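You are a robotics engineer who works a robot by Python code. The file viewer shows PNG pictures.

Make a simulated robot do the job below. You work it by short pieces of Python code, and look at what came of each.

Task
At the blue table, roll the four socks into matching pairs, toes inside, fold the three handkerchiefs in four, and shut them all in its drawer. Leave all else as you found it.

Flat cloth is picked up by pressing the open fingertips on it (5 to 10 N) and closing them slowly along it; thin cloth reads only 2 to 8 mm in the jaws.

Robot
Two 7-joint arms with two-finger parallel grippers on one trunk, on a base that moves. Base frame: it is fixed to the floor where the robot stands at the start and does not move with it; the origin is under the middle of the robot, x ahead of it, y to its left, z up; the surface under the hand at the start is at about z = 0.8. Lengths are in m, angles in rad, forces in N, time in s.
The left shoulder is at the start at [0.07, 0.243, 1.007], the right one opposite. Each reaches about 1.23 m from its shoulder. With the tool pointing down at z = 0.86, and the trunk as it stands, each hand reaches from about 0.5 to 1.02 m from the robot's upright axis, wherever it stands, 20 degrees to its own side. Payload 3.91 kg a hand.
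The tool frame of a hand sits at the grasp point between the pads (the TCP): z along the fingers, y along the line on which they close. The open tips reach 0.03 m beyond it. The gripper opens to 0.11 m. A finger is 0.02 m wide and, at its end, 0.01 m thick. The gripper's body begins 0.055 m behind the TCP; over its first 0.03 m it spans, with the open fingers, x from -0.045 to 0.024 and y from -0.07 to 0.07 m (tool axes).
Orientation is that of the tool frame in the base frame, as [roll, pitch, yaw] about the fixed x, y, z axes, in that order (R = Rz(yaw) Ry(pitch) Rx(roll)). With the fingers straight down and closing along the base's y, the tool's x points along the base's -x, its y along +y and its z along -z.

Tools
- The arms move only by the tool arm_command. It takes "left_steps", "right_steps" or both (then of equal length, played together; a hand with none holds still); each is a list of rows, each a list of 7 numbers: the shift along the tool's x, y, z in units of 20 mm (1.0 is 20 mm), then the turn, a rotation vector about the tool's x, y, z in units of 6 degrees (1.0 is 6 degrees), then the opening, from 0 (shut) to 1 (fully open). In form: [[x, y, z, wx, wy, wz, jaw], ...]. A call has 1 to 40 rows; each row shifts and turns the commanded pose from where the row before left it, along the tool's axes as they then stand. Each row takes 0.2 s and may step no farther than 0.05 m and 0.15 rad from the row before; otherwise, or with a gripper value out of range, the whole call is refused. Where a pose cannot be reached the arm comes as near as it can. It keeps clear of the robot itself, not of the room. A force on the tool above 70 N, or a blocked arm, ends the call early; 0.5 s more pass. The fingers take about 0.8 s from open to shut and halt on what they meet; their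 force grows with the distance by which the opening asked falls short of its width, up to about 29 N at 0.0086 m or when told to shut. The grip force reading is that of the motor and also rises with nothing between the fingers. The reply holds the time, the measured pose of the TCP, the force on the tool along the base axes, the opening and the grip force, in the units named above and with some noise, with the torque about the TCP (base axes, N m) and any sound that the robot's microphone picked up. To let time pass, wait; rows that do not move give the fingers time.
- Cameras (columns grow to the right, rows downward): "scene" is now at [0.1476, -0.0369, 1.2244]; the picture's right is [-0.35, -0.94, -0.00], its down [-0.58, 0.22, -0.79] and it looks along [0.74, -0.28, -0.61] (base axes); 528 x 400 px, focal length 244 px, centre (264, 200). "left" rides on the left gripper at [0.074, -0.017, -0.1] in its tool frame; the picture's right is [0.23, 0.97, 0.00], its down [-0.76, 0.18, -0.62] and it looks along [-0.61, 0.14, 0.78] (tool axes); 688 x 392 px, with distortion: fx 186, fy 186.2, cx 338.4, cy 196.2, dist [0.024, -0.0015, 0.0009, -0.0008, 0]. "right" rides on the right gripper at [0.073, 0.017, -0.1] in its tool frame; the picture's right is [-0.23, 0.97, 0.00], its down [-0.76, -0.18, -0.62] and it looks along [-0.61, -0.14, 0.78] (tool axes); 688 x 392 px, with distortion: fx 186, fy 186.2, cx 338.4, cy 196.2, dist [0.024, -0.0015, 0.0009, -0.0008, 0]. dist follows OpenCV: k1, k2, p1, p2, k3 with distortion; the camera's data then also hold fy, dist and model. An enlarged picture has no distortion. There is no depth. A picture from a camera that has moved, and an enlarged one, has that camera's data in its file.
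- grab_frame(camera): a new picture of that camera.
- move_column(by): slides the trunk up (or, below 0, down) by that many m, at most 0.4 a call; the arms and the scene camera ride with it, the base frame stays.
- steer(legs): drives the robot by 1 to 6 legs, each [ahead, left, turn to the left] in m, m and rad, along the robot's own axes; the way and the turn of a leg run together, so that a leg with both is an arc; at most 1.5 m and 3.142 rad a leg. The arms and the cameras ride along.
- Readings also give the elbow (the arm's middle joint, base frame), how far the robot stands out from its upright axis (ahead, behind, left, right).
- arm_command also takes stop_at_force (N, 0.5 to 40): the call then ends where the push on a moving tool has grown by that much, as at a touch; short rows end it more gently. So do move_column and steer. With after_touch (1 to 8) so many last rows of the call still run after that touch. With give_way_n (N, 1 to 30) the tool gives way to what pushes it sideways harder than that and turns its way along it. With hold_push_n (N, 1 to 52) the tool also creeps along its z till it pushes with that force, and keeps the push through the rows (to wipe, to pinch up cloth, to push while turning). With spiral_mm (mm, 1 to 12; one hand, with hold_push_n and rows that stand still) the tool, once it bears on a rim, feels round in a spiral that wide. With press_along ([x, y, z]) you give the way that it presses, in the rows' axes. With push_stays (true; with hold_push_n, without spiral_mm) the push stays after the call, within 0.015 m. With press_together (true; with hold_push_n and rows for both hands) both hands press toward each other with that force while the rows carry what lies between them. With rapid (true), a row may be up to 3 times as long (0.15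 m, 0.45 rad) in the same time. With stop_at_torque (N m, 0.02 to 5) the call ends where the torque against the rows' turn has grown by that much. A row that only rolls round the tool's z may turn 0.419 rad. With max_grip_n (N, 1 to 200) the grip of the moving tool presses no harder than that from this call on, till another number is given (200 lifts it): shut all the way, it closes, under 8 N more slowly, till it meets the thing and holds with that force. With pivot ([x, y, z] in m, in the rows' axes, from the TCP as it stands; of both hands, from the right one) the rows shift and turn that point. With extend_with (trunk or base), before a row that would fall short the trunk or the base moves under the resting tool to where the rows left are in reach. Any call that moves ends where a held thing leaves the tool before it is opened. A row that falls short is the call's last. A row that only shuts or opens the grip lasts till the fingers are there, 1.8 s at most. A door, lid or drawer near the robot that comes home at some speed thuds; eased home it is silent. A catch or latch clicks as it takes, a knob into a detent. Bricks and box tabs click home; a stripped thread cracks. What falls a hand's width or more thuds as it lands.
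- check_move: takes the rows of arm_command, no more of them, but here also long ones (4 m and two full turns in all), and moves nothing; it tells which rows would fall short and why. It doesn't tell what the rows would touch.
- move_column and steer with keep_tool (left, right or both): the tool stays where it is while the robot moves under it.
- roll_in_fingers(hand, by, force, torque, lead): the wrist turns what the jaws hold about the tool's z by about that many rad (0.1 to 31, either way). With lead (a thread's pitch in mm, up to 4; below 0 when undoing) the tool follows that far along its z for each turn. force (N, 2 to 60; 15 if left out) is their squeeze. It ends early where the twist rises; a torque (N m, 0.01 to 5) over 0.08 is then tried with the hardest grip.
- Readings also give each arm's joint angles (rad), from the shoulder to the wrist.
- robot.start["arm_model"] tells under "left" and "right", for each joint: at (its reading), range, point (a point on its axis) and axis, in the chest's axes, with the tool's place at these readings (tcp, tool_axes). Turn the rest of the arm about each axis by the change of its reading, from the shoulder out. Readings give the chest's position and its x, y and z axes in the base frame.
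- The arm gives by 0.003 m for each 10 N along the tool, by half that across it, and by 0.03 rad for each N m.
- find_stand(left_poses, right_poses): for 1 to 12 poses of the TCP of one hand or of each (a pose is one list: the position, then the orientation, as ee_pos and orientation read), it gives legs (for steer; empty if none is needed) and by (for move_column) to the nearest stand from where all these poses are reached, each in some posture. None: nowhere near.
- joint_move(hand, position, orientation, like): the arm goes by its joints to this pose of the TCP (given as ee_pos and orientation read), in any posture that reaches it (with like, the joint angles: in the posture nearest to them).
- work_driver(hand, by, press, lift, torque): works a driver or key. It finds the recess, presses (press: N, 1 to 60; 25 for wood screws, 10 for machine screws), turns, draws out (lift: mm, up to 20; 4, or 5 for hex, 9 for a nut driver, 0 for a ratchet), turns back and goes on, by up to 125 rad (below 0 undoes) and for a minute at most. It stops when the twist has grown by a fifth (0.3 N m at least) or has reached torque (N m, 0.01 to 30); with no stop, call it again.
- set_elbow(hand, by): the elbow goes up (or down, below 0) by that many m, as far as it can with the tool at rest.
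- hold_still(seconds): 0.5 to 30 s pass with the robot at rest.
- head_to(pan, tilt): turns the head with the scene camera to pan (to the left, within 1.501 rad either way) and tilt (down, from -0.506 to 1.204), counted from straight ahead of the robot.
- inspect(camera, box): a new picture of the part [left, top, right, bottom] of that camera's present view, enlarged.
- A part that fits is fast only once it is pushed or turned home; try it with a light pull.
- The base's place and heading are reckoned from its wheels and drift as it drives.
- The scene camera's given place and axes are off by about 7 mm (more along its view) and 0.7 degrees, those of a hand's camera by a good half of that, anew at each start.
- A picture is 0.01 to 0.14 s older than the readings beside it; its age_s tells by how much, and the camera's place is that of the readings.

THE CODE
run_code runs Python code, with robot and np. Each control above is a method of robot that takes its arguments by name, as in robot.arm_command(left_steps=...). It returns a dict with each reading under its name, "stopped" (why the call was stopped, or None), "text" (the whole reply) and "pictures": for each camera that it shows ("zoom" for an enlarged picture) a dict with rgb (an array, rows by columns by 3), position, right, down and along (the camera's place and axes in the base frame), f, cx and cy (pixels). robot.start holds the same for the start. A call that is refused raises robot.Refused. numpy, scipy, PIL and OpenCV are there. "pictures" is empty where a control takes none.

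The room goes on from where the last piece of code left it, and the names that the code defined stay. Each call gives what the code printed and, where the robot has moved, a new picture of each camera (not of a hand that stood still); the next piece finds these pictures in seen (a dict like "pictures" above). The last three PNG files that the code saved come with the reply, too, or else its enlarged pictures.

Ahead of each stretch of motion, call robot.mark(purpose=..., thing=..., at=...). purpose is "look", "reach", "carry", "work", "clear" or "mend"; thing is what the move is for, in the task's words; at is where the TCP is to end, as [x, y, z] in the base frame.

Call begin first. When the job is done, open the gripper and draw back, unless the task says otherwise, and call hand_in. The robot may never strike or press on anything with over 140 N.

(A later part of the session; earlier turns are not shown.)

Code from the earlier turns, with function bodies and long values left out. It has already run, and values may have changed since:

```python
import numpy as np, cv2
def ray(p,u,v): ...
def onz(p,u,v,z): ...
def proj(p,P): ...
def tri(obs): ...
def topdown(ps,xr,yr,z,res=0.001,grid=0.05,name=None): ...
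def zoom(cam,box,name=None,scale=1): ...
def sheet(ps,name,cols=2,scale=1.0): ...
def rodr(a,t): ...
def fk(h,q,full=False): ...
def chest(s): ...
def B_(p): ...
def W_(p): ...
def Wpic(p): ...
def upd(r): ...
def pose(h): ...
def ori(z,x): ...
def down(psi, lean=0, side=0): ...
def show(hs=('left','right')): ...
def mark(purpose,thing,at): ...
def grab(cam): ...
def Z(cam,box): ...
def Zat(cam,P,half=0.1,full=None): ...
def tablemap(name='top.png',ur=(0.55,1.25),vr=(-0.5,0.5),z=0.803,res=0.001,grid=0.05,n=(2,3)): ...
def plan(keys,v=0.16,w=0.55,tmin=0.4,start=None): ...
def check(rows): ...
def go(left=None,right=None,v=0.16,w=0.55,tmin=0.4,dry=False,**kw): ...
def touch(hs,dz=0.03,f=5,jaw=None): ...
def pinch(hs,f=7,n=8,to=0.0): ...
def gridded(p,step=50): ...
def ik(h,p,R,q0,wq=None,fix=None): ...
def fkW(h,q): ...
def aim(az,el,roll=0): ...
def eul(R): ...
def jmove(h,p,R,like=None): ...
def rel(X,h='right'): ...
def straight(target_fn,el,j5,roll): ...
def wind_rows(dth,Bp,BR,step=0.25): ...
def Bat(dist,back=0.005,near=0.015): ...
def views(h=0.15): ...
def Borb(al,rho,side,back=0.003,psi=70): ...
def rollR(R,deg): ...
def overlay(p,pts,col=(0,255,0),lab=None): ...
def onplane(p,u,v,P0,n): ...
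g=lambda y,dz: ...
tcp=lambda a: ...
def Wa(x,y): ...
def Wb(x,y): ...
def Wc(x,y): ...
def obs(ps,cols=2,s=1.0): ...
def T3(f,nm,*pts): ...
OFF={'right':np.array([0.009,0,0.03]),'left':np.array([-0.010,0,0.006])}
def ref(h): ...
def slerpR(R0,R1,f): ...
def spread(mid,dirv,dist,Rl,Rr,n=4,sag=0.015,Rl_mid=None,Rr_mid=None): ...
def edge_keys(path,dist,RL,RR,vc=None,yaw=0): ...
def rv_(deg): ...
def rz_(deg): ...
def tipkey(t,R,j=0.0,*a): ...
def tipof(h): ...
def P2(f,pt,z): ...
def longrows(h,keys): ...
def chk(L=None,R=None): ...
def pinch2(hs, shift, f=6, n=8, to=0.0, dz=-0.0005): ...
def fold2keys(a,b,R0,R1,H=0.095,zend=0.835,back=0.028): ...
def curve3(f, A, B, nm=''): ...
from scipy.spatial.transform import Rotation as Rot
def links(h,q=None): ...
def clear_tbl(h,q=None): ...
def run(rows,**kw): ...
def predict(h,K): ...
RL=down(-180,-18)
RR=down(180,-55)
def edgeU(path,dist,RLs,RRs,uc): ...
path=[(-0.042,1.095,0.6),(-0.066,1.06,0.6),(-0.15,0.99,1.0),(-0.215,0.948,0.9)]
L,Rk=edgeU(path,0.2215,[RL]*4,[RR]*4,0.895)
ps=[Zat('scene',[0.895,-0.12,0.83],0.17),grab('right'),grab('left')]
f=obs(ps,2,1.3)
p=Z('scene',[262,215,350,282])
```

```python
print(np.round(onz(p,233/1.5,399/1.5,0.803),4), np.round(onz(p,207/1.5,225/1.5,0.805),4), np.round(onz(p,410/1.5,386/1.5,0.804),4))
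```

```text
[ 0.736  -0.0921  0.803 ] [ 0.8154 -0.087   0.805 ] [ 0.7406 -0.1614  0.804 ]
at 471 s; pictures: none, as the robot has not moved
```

```python
def edgeG(keys,dist):
    # keys: (mid xyz, yaw deg, tilt deg about hem, RL, RR, secs); hem runs from right hand to left hand along yaw
    L=[];Rk=[]
    for mid,yaw,tilt,Rl,Rr,t in keys:
        Q=Rot.from_euler('z',yaw,degrees=True).as_matrix()@Rot.from_euler('x',tilt,degrees=True).as_matrix()
        e=Q[:,0]; a,b=Q@Rl,Q@Rr; mid=np.array(mid,float)
        L.append((mid+e*dist/2-a@OFF['left'],a,0.0,t)); Rk.append((mid-e*dist/2-b@OFF['right'],b,0.0,t))
    return L,Rk
RR2=down(180,-46)
K=[((0.885,-0.19,0.925),4,-4,RL,down(180,-52),0.8),((0.871,-0.135,0.874),8,-10,RL,down(180,-48),0.9),((0.866,-0.105,0.847),8,-14,RL,RR2,0.7)]
L,Rk=edgeG(K,0.2195)
go(left=L,right=Rk,dry=True); predict('right',Rk)
mark('work','yellow handkerchief, first fold',(0.866,-0.10,0.86))
r=go(left=L,right=Rk); show()
ps=[Z('left',[200,60,480,220]),Z('right',[200,40,480,200]),Zat('scene',[0.87,-0.12,0.82],0.17)]
sheet(ps,'s.png',2,1.3); f=obs(ps,2,1.3); print(tipof('left'),tipof('right'))
```

```text
12 rows; every row is in reach
right [ 1.3   0.92 -2.04  2.33 -0.   -1.35 -1.39] [ 0.56 -0.66  1.25] (0.257, 0.257)
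right [ 1.26  0.78 -2.07  2.27  0.03 -1.42 -1.45] [ 0.6  -0.61  1.21] (0.216, 0.216)
right [ 1.23  0.67 -2.07  2.21  0.08 -1.51 -1.47] [ 0.63 -0.56  1.19] (0.193, 0.193)
["left joints allow a turn about the tool's z of: [1.745, -5.411]", "right joints allow a turn about the tool's z of: [6.109, -1.92]", 'stops so far: 1']
left p [ 0.9829 -0.0869  0.8554] z [ 0.34 -0.18 -0.92] x [0.93 0.2  0.3 ] w 0.0018 gf 29.7 F [-1.3 -0.3  0.2] q [ 1.24  0.35 -1.72  1.5   0.96 -1.01 -1.62] elb [0.71 0.39 1.18]
right p [ 0.729  -0.1212  0.8613] z [ 0.73 -0.07 -0.68] x [0.67 0.26 0.7 ] w 0.0018 gf 28.9 F [ 1.1 -0.9 -0.1] q [ 1.23  0.68 -2.07  2.22  0.08 -1.51 -1.47] elb [ 0.62 -0.57  1.19]
t 473.8 stopped None
[ 0.99296534 -0.09239113  0.82767677] [ 0.7510249  -0.12310588  0.84097124]
at 474 s; pictures: scene, right, left, s.png
```

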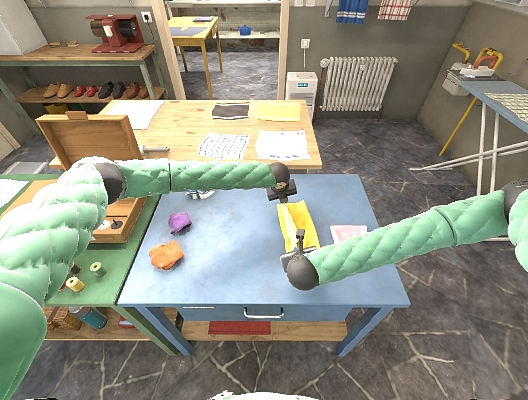

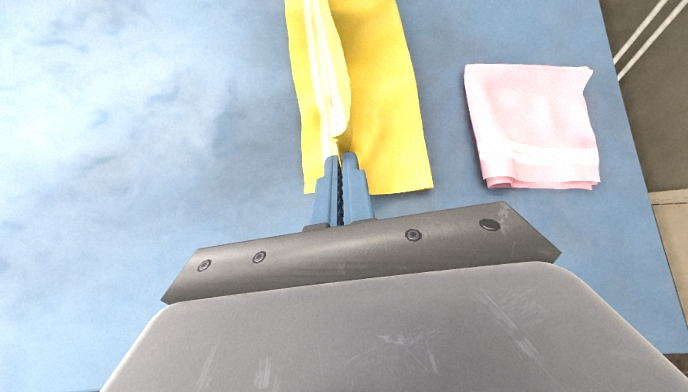

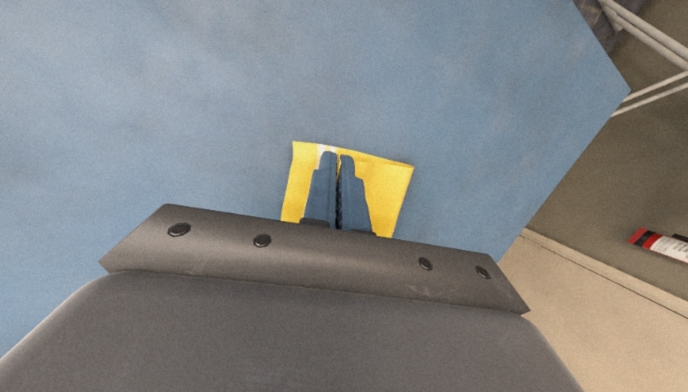

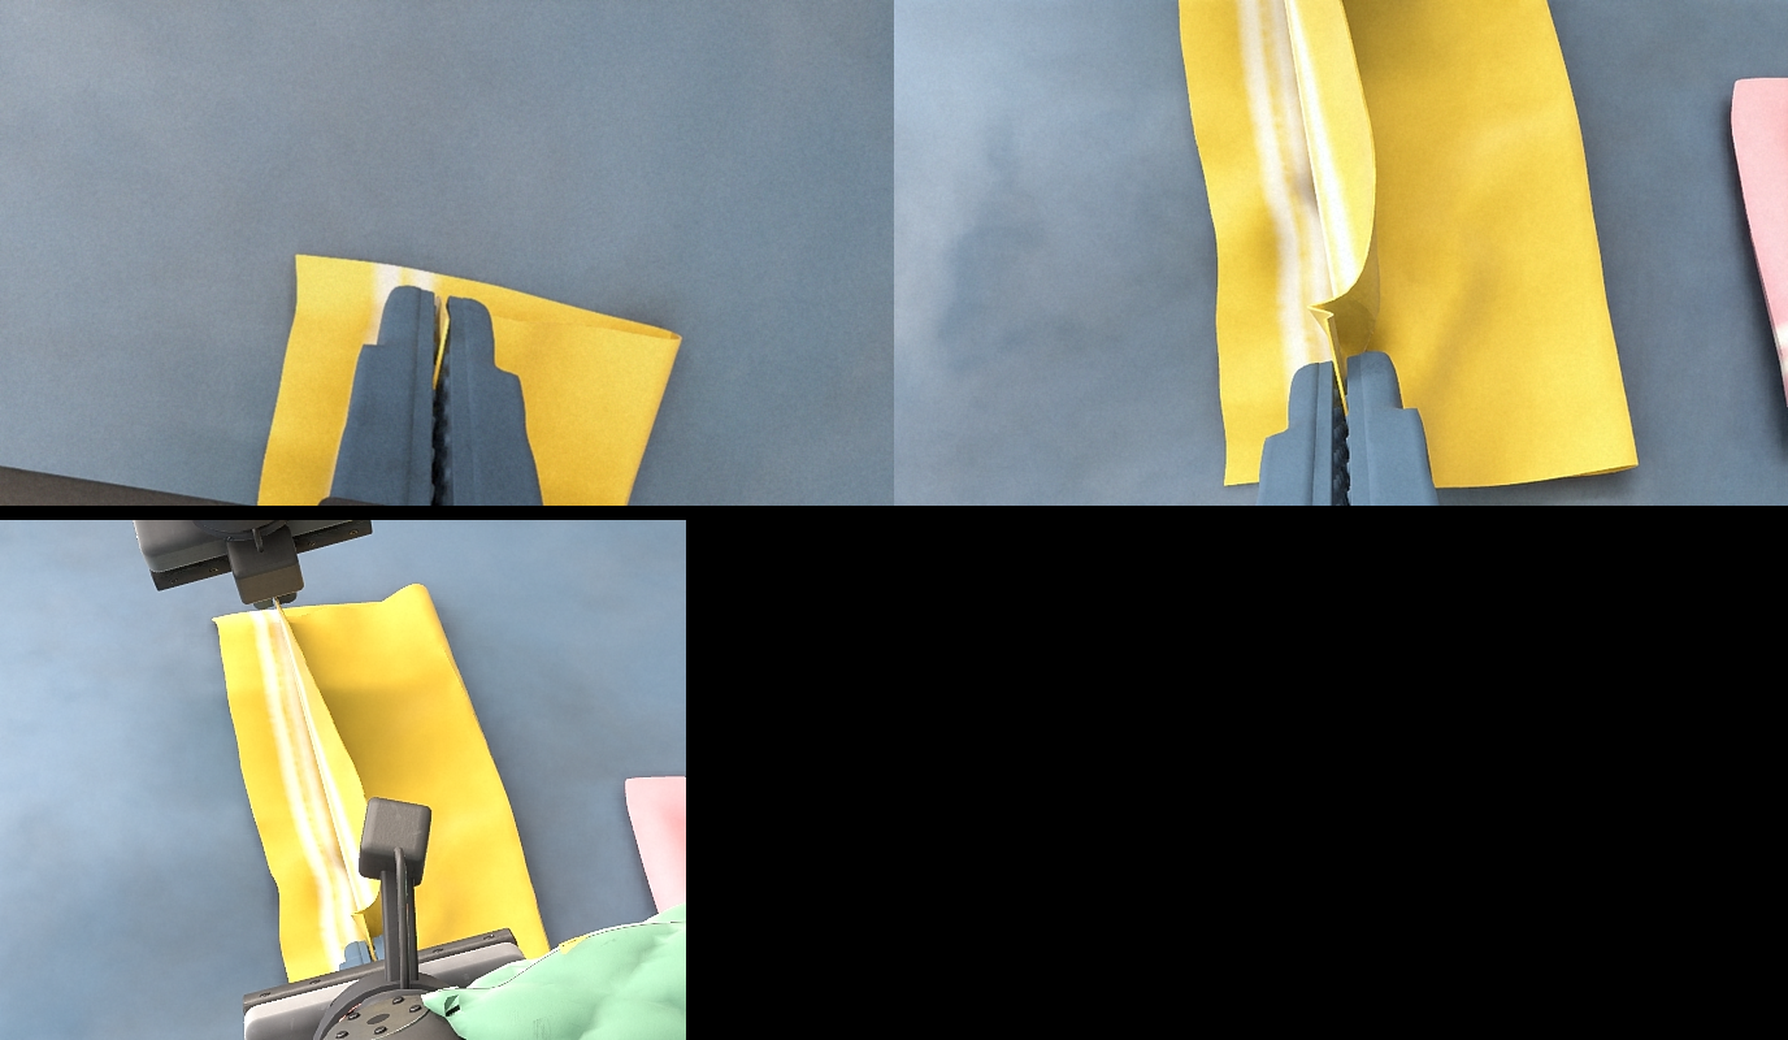

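```python
for x,z in zip(f((1637,465),(1225,485),(682,336),(296,255),(213,620),(420,585)),(0.806,0.803,0.806,0.803,0.803,0.808)): print(np.round(onz(x[0],*x[1:],z),4))
print(np.round(ref('left'),4),np.round(ref('right'),4))
def edge2(keys):
    # keys: (refL, refR, RL, RR, secs)
    L=[(np.array(a,float)-Rl@OFF['left'],Rl,0.0,t) for a,b,Rl,Rr,t in keys]
    Rk=[(np.array(b,float)-Rr@OFF['right'],Rr,0.0,t) for a,b,Rl,Rr,t in keys]
    for a,b,*_ in keys: print('dist',round(float(np.linalg.norm(np.array(a)-np.array(b))),4))
    return L,Rk
def Q_(yaw,tilt): return Rot.from_euler('z',yaw,degrees=True).as_matrix()@Rot.from_euler('x',tilt,degrees=True).as_matrix()
K=[((0.975,-0.089,0.848),(0.7555,-0.134,0.882),Q_(9,-16)@down(-180,-12),Q_(13,-10)@down(180,-77),1.3)]
L,Rk=edge2(K); go(left=L,right=Rk,dry=True); predict('right',Rk)
```

```text
[ 0.7416 -0.2204  0.806 ]
[ 0.7368 -0.0905  0.803 ]
[ 1.0149 -0.1817  0.806 ]
[ 1.0003 -0.0557  0.803 ]
[ 0.993  -0.0612  0.803 ]
[ 1.0141 -0.1771  0.808 ]
[ 0.9756 -0.09    0.8469] [ 0.757  -0.1207  0.8472]
dist 0.2266
7 rows; every row is in reach
right [ 1.2   0.76 -2.23  2.2  -0.67 -1.48 -1.27] [ 0.6  -0.6   1.18] (0.134, 0.134)
at 474 s; pictures: scene
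```

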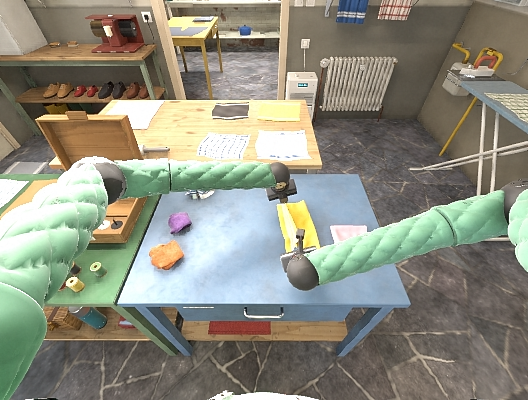

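```python
r=go(left=L,right=Rk); show()
ps=[Z('left',[200,60,480,220]),Z('right',[200,20,480,180]),Zat('scene',[0.87,-0.12,0.82],0.17)]
sheet(ps,'s.png',2,1.3); f=obs(ps,2,1.3); print(tipof('left'),tipof('right'))
```

```text
["left joints allow a turn about the tool's z of: [1.396, -5.411]", "right joints allow a turn about the tool's z of: [6.283, -1.92]", 'stops so far: 1']
left p [ 0.9833 -0.0855  0.8555] z [ 0.25 -0.23 -0.94] x [0.96 0.21 0.2 ] w 0.0018 gf 29.6 F [ 0.  -0.1  0. ] q [ 1.23  0.36 -1.69  1.47  1.09 -1.   -1.7 ] elb [0.71 0.39 1.18]
right p [ 0.7255 -0.1398  0.8796] z [ 0.96  0.18 -0.22] x [0.18 0.22 0.96] w 0.0018 gf 28.9 F [ 0.  -0.6 -0.2] q [ 1.13  0.79 -2.15  2.2  -0.68 -1.44 -1.33] elb [ 0.57 -0.61  1.17]
t 476.3 stopped None
[ 0.99084196 -0.09246467  0.8273155 ] [ 0.75425004 -0.13435086  0.87292874]
at 476 s; pictures: scene, right, left, s.png
```

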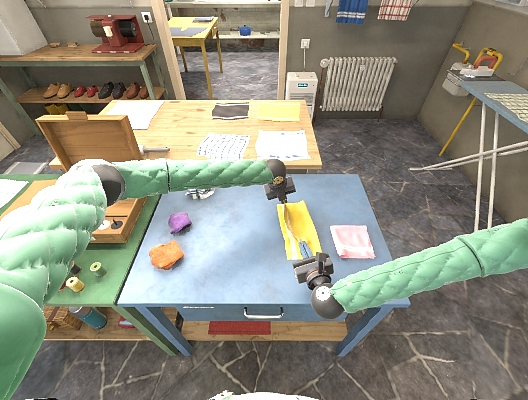

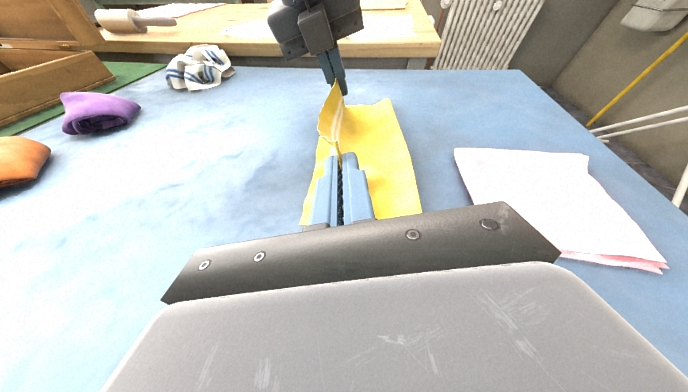

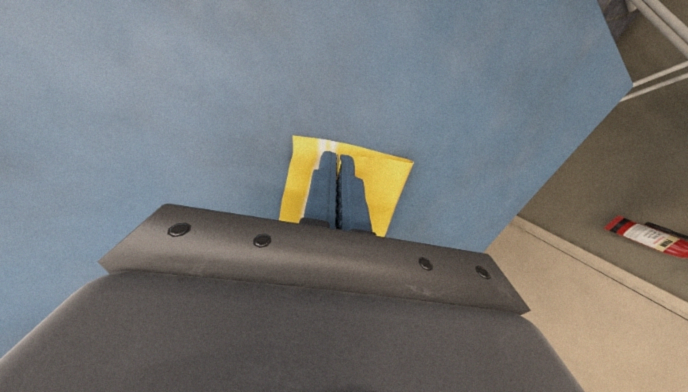

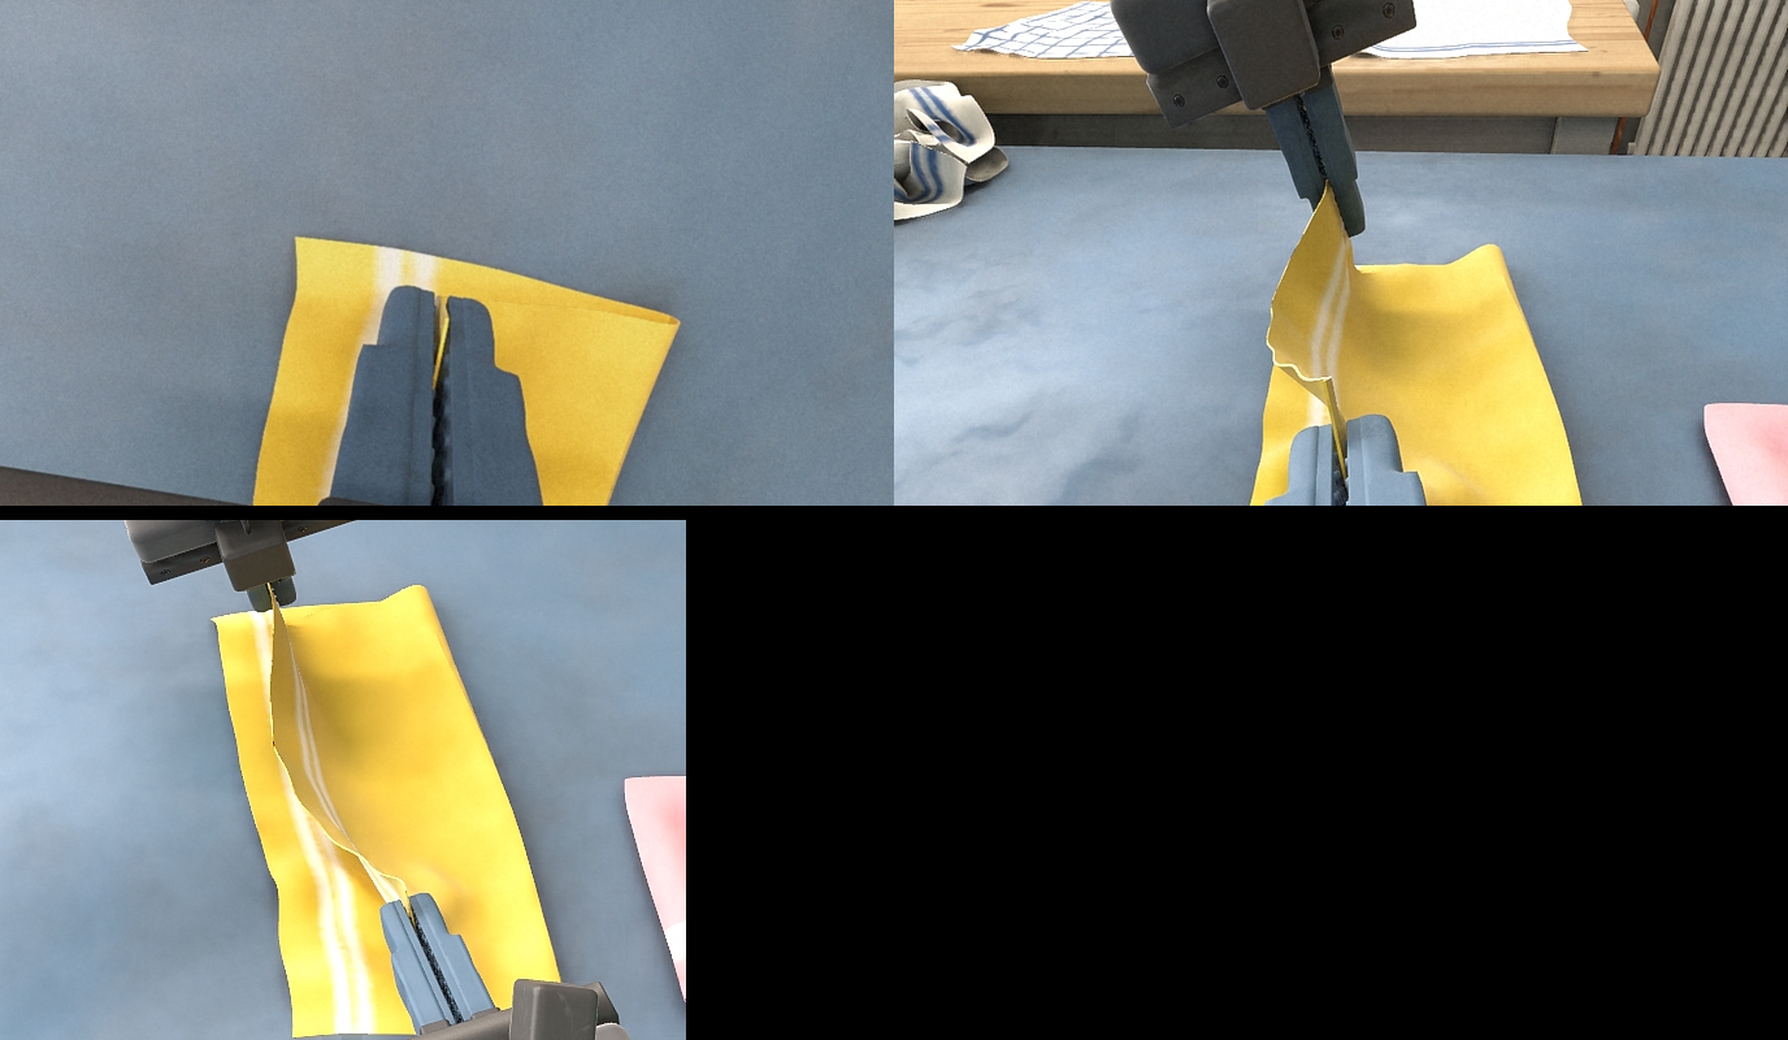

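```python
Rl=Q_(8,-20)@down(-180,-12); Rr=Q_(10,-14)@down(180,-52)
K=[((0.973,-0.080,0.840),(0.753,-0.116,0.856),Q_(9,-18)@down(-180,-12),Q_(12,-14)@down(180,-66),0.7),((0.972,-0.072,0.832),(0.753,-0.104,0.833),Rl,Rr,0.8)]
L,Rk=edge2(K); r=go(left=L,right=Rk); show()
ps=[Z('left',[200,60,480,220]),Z('right',[200,20,480,180])]
tl,tr=tipof('left'),tipof('right')
mark('clear','yellow handkerchief',(0.87,-0.08,0.91))
L=[tipkey(tl+[0,0.004,0.002],Rl,0.022,0.6),tipkey(tl+[0.004,0.022,0.04],Rl,0.028,0.6),tipkey((0.995,-0.06,0.885),down(-150,0,-6),0.032,0.9)]
Rk=[tipkey(tr+[0,0.004,0.002],Rr,0.022,0.6),tipkey(tr+[-0.022,0.008,0.03],Rr,0.028,0.6),tipkey((0.76,-0.115,0.90),down(165,-30),0.032,0.9)]
r=go(left=L,right=Rk); show()
ps+=[Zat('scene',[0.87,-0.14,0.81],0.17),grab('right'),Zat('left',[1.0,-0.11,0.803],0.1)]
sheet(ps,'s.png',2,1.3); f=obs(ps,2,1.3)
```

```text
dist 0.2235
dist 0.2213
["left joints allow a turn about the tool's z of: [1.396, -5.585]", "right joints allow a turn about the tool's z of: [5.934, -1.92]", 'stops so far: 1']
left p [ 0.9806 -0.0686  0.8399] z [ 0.25 -0.3  -0.92] x [0.96 0.21 0.19] w 0.0018 gf 29.1 F [ 0.5 -0.3  0.4] q [ 1.21  0.4  -1.69  1.48  1.1  -0.91 -1.74] elb [0.7  0.41 1.17]
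right p [ 0.724  -0.1058  0.8444] z [ 0.8  -0.01 -0.6 ] x [0.58 0.3  0.76] w 0.0018 gf 29.2 F [ 0.1 -0.7  0.1] q [ 1.13  0.68 -2.04  2.19 -0.1  -1.5  -1.51] elb [ 0.61 -0.56  1.15]
t 478.2 stopped None
["left joints allow a turn about the tool's z of: [1.396, -5.236]", "right joints allow a turn about the tool's z of: [5.411, -2.269]", 'stops so far: 1']
left p [ 0.9935 -0.0553  0.9143] z [ 0.05 -0.1  -0.99] x [ 0.87  0.5  -0.  ] w 0.0317 gf 0.0 F [ 0.2 -0.2 -0.1] q [ 1.3   0.35 -1.64  1.42  1.33 -1.26 -1.51] elb [0.72 0.39 1.22]
right p [ 0.7454 -0.1105  0.9263] z [ 0.48 -0.13 -0.87] x [ 0.83 -0.23  0.5 ] w 0.0306 gf 0.1 F [-0.6 -1.1 -0.2] q [ 1.14  0.72 -1.7   2.23  0.55 -1.6  -1.29] elb [ 0.6  -0.58  1.17]
t 481.8 stopped None
at 482 s; pictures: scene, right, left, s.png
```

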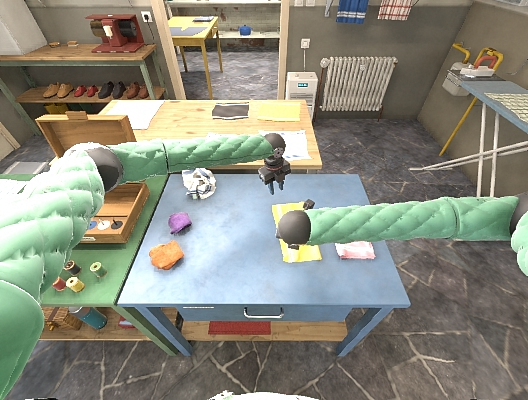

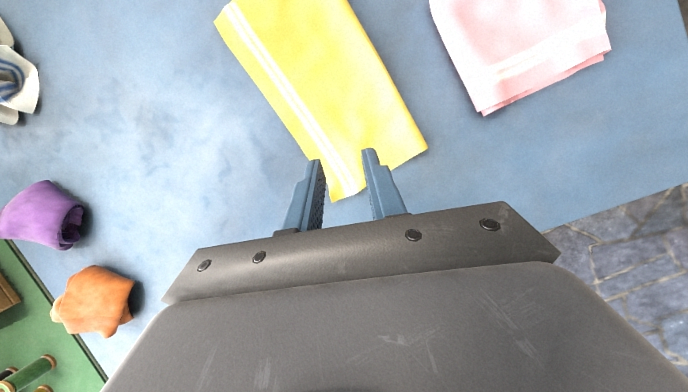

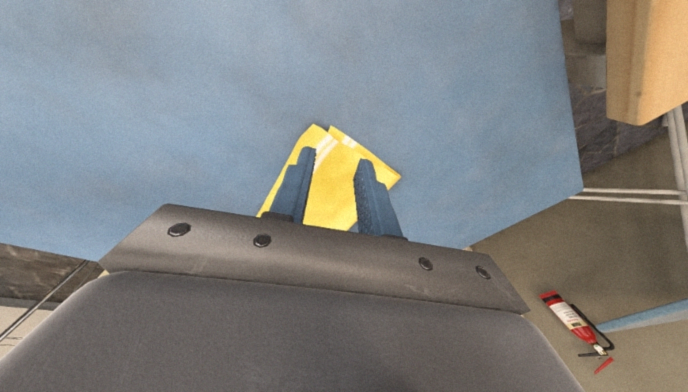

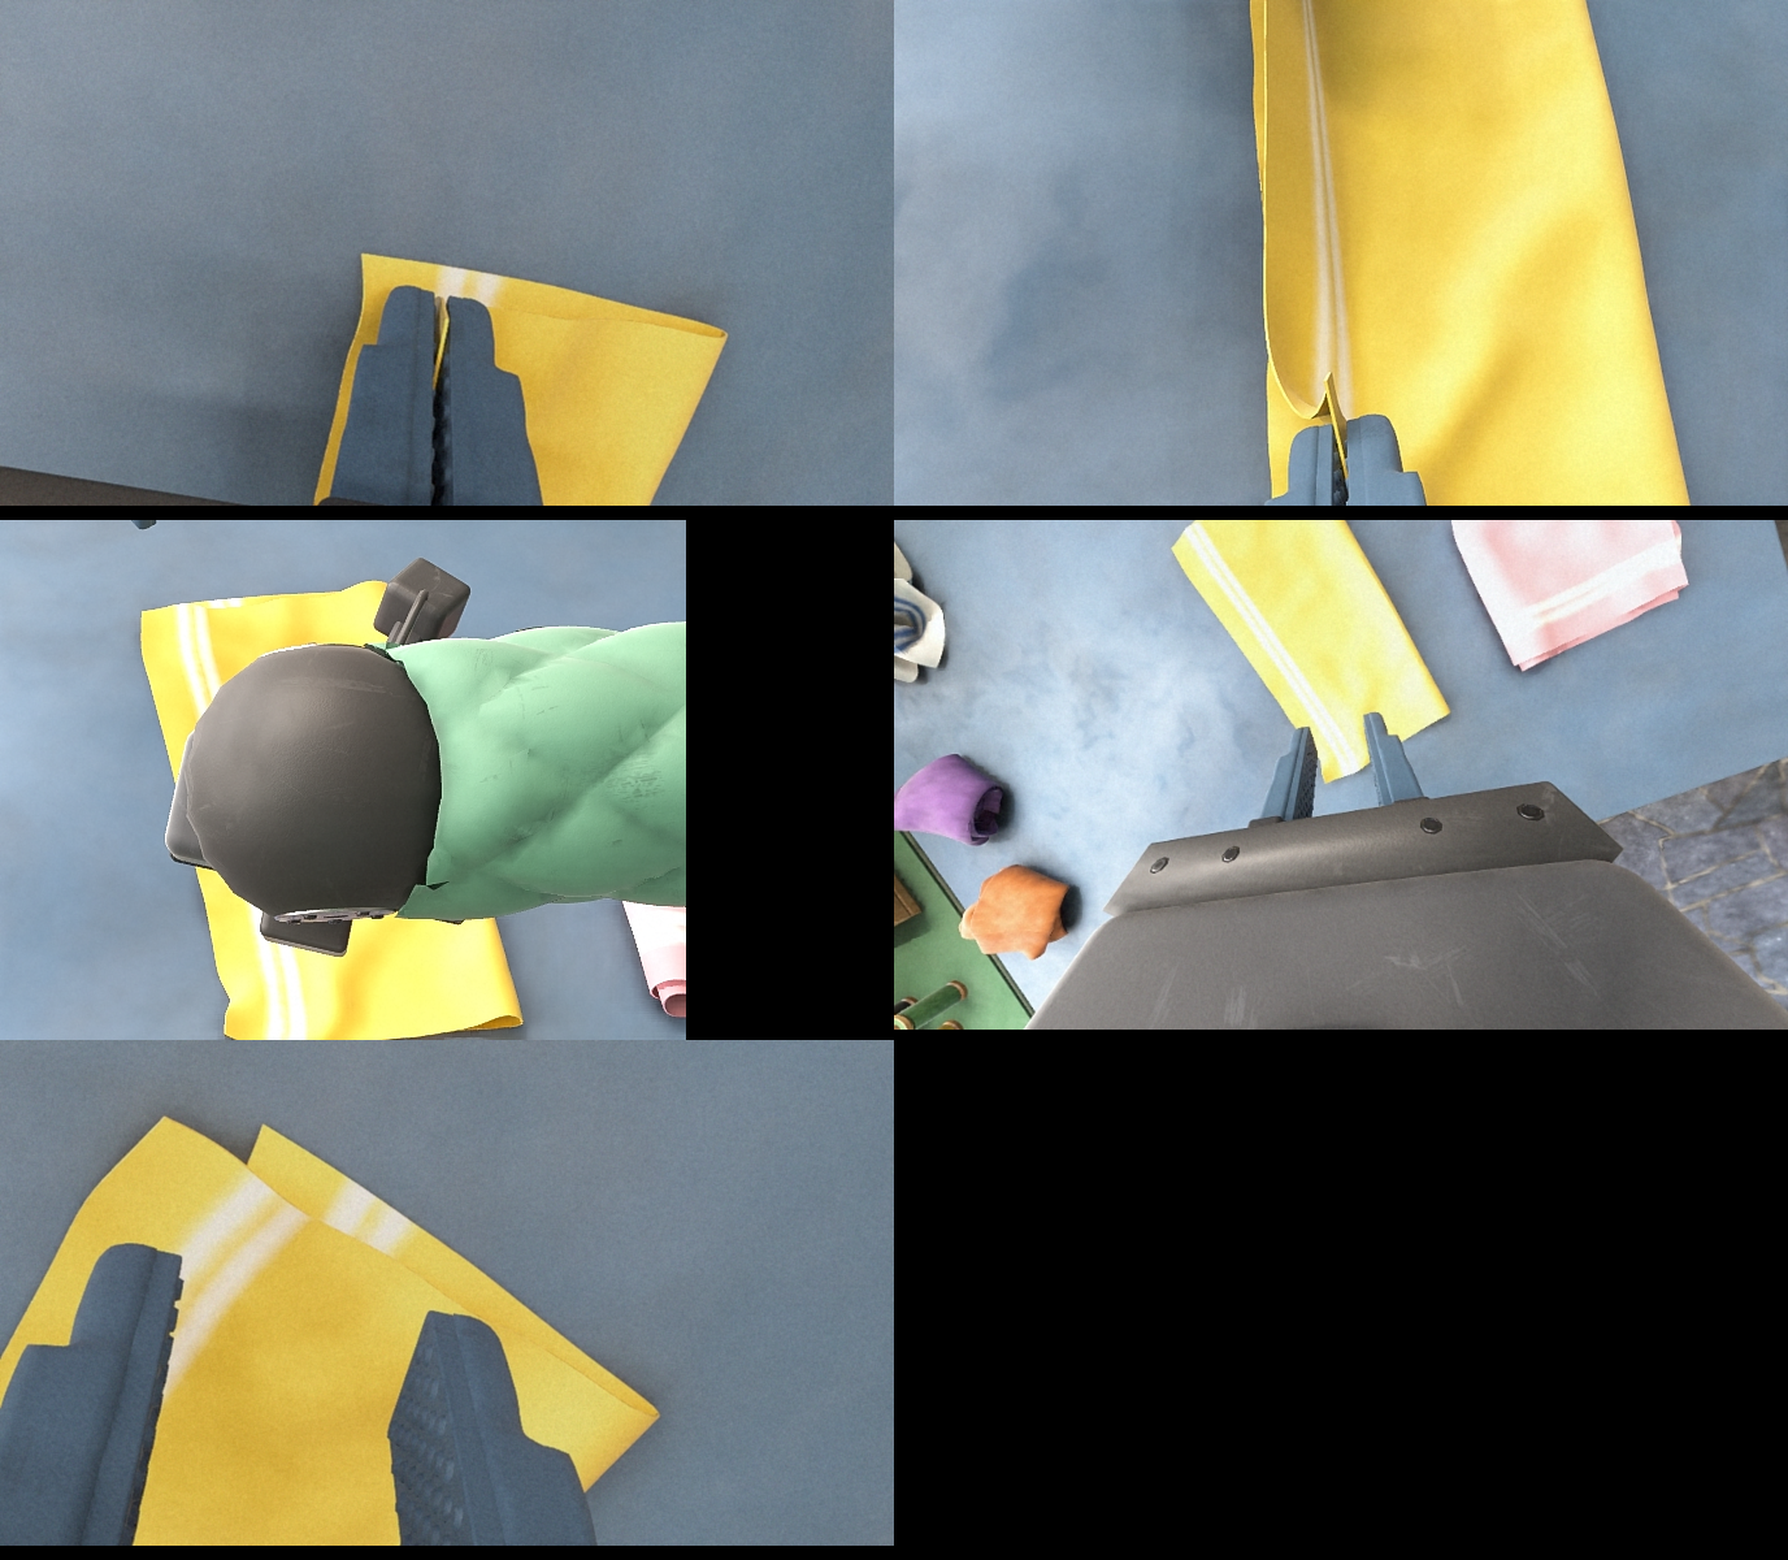

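```python
for nm,x,z in zip(('far top','far bot','far fold','far top sc','near top sc','near fold sc','near top R','near fold R'),f((164,1117),(263,1125),(659,1414),(142,612),(225,1033),(522,1021),(1326,782),(1449,713)),(0.803,0.802,0.805,0.803,0.803,0.806,0.803,0.806)): print(nm,np.round(onz(x[0],*x[1:],z),4))
ps=[Z('right',[310,130,440,204]),Z('scene',[266,230,354,297])]
sheet(ps,'s.png',2,1.3); f=obs(ps,2,1.3)
```

```text
far top [ 0.9886 -0.0387  0.803 ]
far bot [ 0.9998 -0.0547  0.802 ]
far fold [ 1.0118 -0.1761  0.805 ]
far top sc [ 0.9895 -0.0438  0.803 ]
near top sc [ 0.7332 -0.0739  0.803 ]
near fold sc [ 0.7369 -0.2078  0.806 ]
near top R [ 0.7275 -0.075   0.803 ]
near fold R [ 0.736  -0.2104  0.806 ]
at 482 s; pictures: s.png
```

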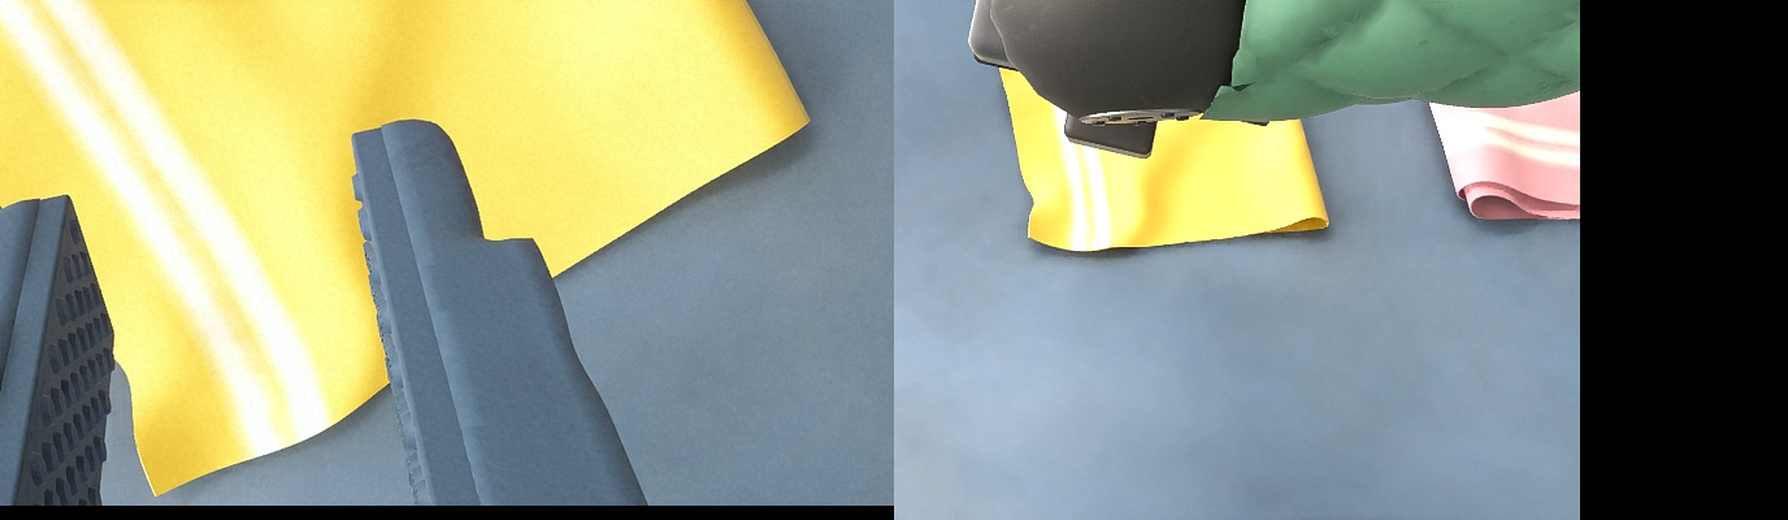

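```python
RLn=down(-83,12,2.5); RRf=down(97,12,-2.5)
mark('reach','yellow handkerchief, its two far corners',(0.993,-0.116,0.85))
L=[tipkey((0.992,-0.055,0.865),down(-112,8,0),0.032,1.3),tipkey((0.989,-0.072,0.818),RLn,0.032,1.3)]
Rk=[tipkey((0.91,-0.165,0.885),down(128,-4),0.032,1.3),tipkey((0.998,-0.159,0.818),RRf,0.032,1.3)]
go(left=L,right=Rk,dry=True,w=0.7,v=0.2)
r=go(left=L,right=Rk,w=0.7,v=0.2); show()
ps=[Zat('left',[0.989,-0.066,0.803],0.05),Zat('right',[0.998,-0.159,0.803],0.05)]
sheet(ps,'s.png',2,1.0); f=obs(ps,2,1.0)
```

```text
13 rows; every row is in reach
["left joints allow a turn about the tool's z of: [2.443, -3.491]", "right joints allow a turn about the tool's z of: [4.712, -1.92]", 'stops so far: 1']
left p [ 0.9898 -0.0664  0.8475] z [-0.02 -0.21 -0.98] x [-0.12  0.97 -0.2 ] w 0.0317 gf 0.1 F [0.3 0.  0.1] q [ 1.17  0.33 -1.56  1.33  1.35 -1.2  -0.46] elb [0.7  0.38 1.15]
right p [ 1.0007 -0.1645  0.8474] z [-0.07  0.2  -0.98] x [ 0.12 -0.97 -0.21] w 0.0306 gf 0.1 F [-0.6 -1.  -0.3] q [ 1.02  0.58 -1.29  1.39  1.31 -1.36 -0.97] elb [ 0.62 -0.52  1.12]
t 484.8 stopped None
at 485 s; pictures: scene, right, left, s.png
```

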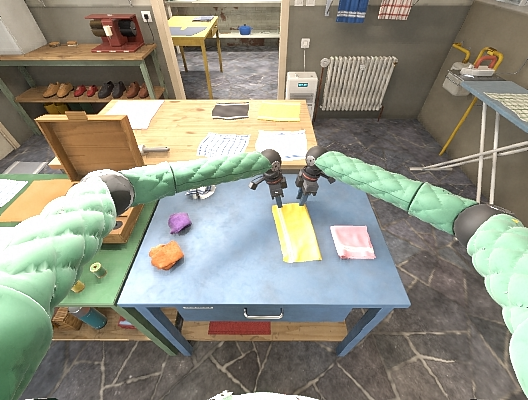

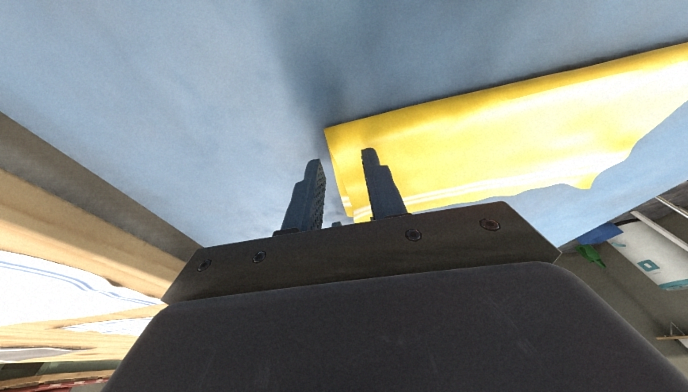

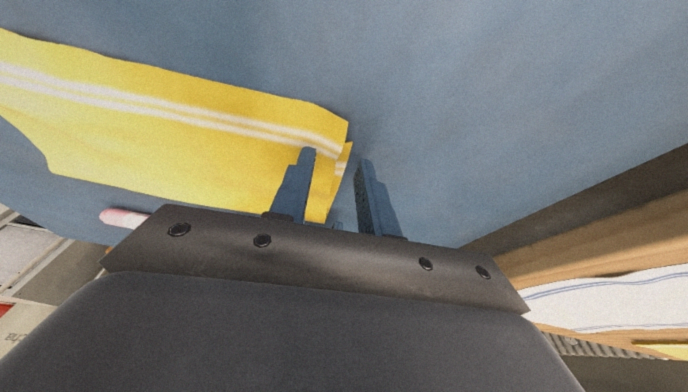

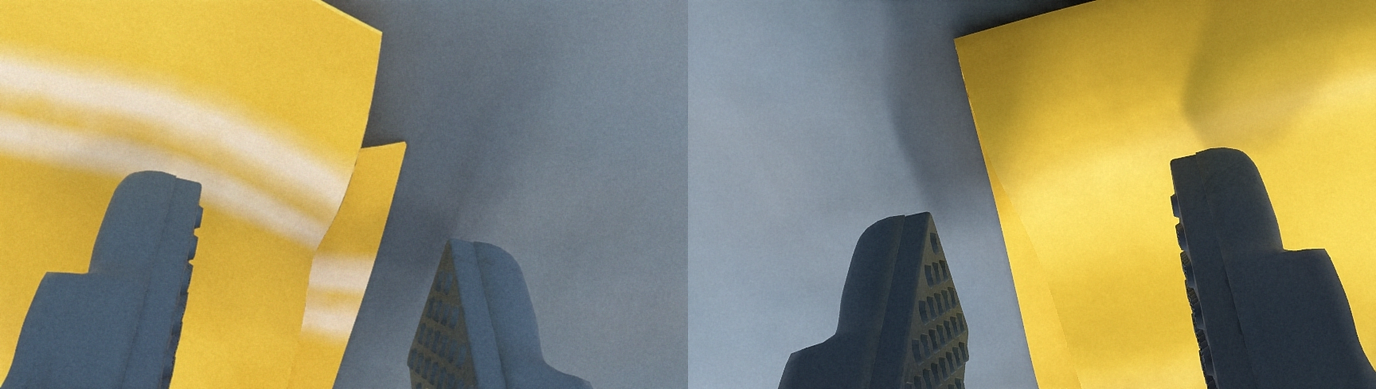

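```python
def relcheck(f,h,fing,pts):
    # fing: the two camera-side inner tip corners in the sheet; pts: cloth points; prints places in a frame at the tips (across, along)
    p,R=pose(h); t=tipof(h); c=t+0.01*R[:,0]
    F=[onplane(x[0],x[1],x[2],c,R[:,2]) for x in f(*fing)]; off=(F[0]+F[1])/2-c; off[2]=0
    ey=R[:,1].copy(); ey[2]=0; ey/=np.linalg.norm(ey); ex=R[:,0].copy(); ex[2]=0; ex/=np.linalg.norm(ex)
    print(h,'tips',np.round(t,4),'cam offset',np.round(off,4))
    for x in f(*pts):
        P=onz(x[0],x[1],x[2],0.8025)-off; print('  ',np.round(P,4),'y %.4f x %.4f'%((P-t)@ey,(P-t)@ex))
relcheck(f,'left',[(200,184),(450,240)],[(406,142),(382,33),(370,280),(312,262)])
relcheck(f,'right',[(1171,160),(931,212)],[(955,39),(1000,230),(1022,230)])
```

```text
left tips [ 0.9892 -0.0726  0.8181] cam offset [-0.0022  0.0022  0.    ]
   [ 0.9965 -0.0569  0.8025] y 0.0089 x 0.0147
   [ 0.9875 -0.0433  0.8025] y 0.0015 x 0.0293
   [ 1.0008 -0.0822  0.8025] y 0.0104 x -0.0109
   [ 0.9911 -0.0824  0.8025] y 0.0008 x -0.0100
right tips [ 0.9987 -0.1585  0.8181] cam offset [-0.0041 -0.0016  0.    ]
   [ 1.0096 -0.1828  0.8025] y -0.0075 x 0.0255
   [ 1.0075 -0.1512  0.8025] y -0.0097 x -0.0062
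   [ 1.0042 -0.1506  0.8025] y -0.0066 x -0.0071
at 485 s; pictures: none, as the robot has not moved
```

```python
mark('work','yellow handkerchief, pinch both far corners',(0.985,-0.116,0.83))
r=go(left=[tipkey((0.987,-0.0735,0.808),RLn,0.032,0.5)],right=[tipkey((0.9965,-0.160,0.808),RRf,0.032,0.5)])
r=touch(['left','right'],0.012,3)
sh=(-0.0099,-0.0012,0)
r=pinch2(['left','right'],{'left':sh,'right':sh},f=6); show()
tl,tr=tipof('left'),tipof('right')
r=go(left=[tipkey(tl+[0,0,0.002],RLn,0,0.4),tipkey(tl+[0,0,0.003],RLn,0,0.4)],right=[tipkey(tr+[0,0,0.002],RRf,0,0.4),tipkey(tr+[0,0,0.003],RRf,0,0.4)]); show()
ps=[Zat('left',tipof('left'),0.05),Zat('right',tipof('right'),0.05),Zat('scene',[0.86,-0.14,0.81],0.19)]
sheet(ps,'s.png',2,1.3); f=obs(ps,2,1.3)
```

```text
["left joints allow a turn about the tool's z of: [2.443, -4.014]", "right joints allow a turn about the tool's z of: [4.712, -1.92]", 'stops so far: 1']
["left joints allow a turn about the tool's z of: [2.443, -4.014]", "right joints allow a turn about the tool's z of: [4.712, -1.92]", 'stops so far: 1', "stopped in row 3 (left hand): the force on the tool changed by as much as was asked; the commanded pose now lies on the row's line, as far along as the tool got"]
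["left joints allow a turn about the tool's z of: [2.443, -4.014]", "right joints allow a turn about the tool's z of: [4.712, -1.92]", 'stops so far: 1']
left p [ 0.9787 -0.0705  0.8325] z [-0.01 -0.21 -0.98] x [-0.12  0.97 -0.21] w 0.003 gf 3.5 F [ 2.  -1.4  5.9] q [ 1.15  0.33 -1.56  1.34  1.32 -1.18 -0.44] elb [0.7  0.37 1.14]
right p [ 0.9896 -0.1665  0.8327] z [-0.07  0.21 -0.98] x [ 0.12 -0.97 -0.21] w 0.0024 gf 6.6 F [0.7 1.5 6.2] q [ 0.99  0.59 -1.28  1.4   1.31 -1.34 -0.97] elb [ 0.61 -0.52  1.11]
t 489.5 stopped None
["left joints allow a turn about the tool's z of: [2.443, -4.014]", "right joints allow a turn about the tool's z of: [4.712, -1.92]", 'stops so far: 1']
left p [ 0.978  -0.07    0.8327] z [-0.02 -0.21 -0.98] x [-0.12  0.97 -0.21] w 0.0018 gf 29.1 F [ 0.4 -1.5  1.9] q [ 1.15  0.33 -1.55  1.34  1.33 -1.19 -0.45] elb [0.7  0.38 1.14]
right p [ 0.9889 -0.1666  0.833 ] z [-0.07  0.2  -0.98] x [ 0.12 -0.97 -0.21] w 0.0022 gf 5.7 F [-0.9  0.2  1.8] q [ 0.99  0.6  -1.28  1.41  1.3  -1.34 -0.96] elb [ 0.61 -0.52  1.11]
t 491.1 stopped None
at 491 s; pictures: scene, right, left, s.png
```

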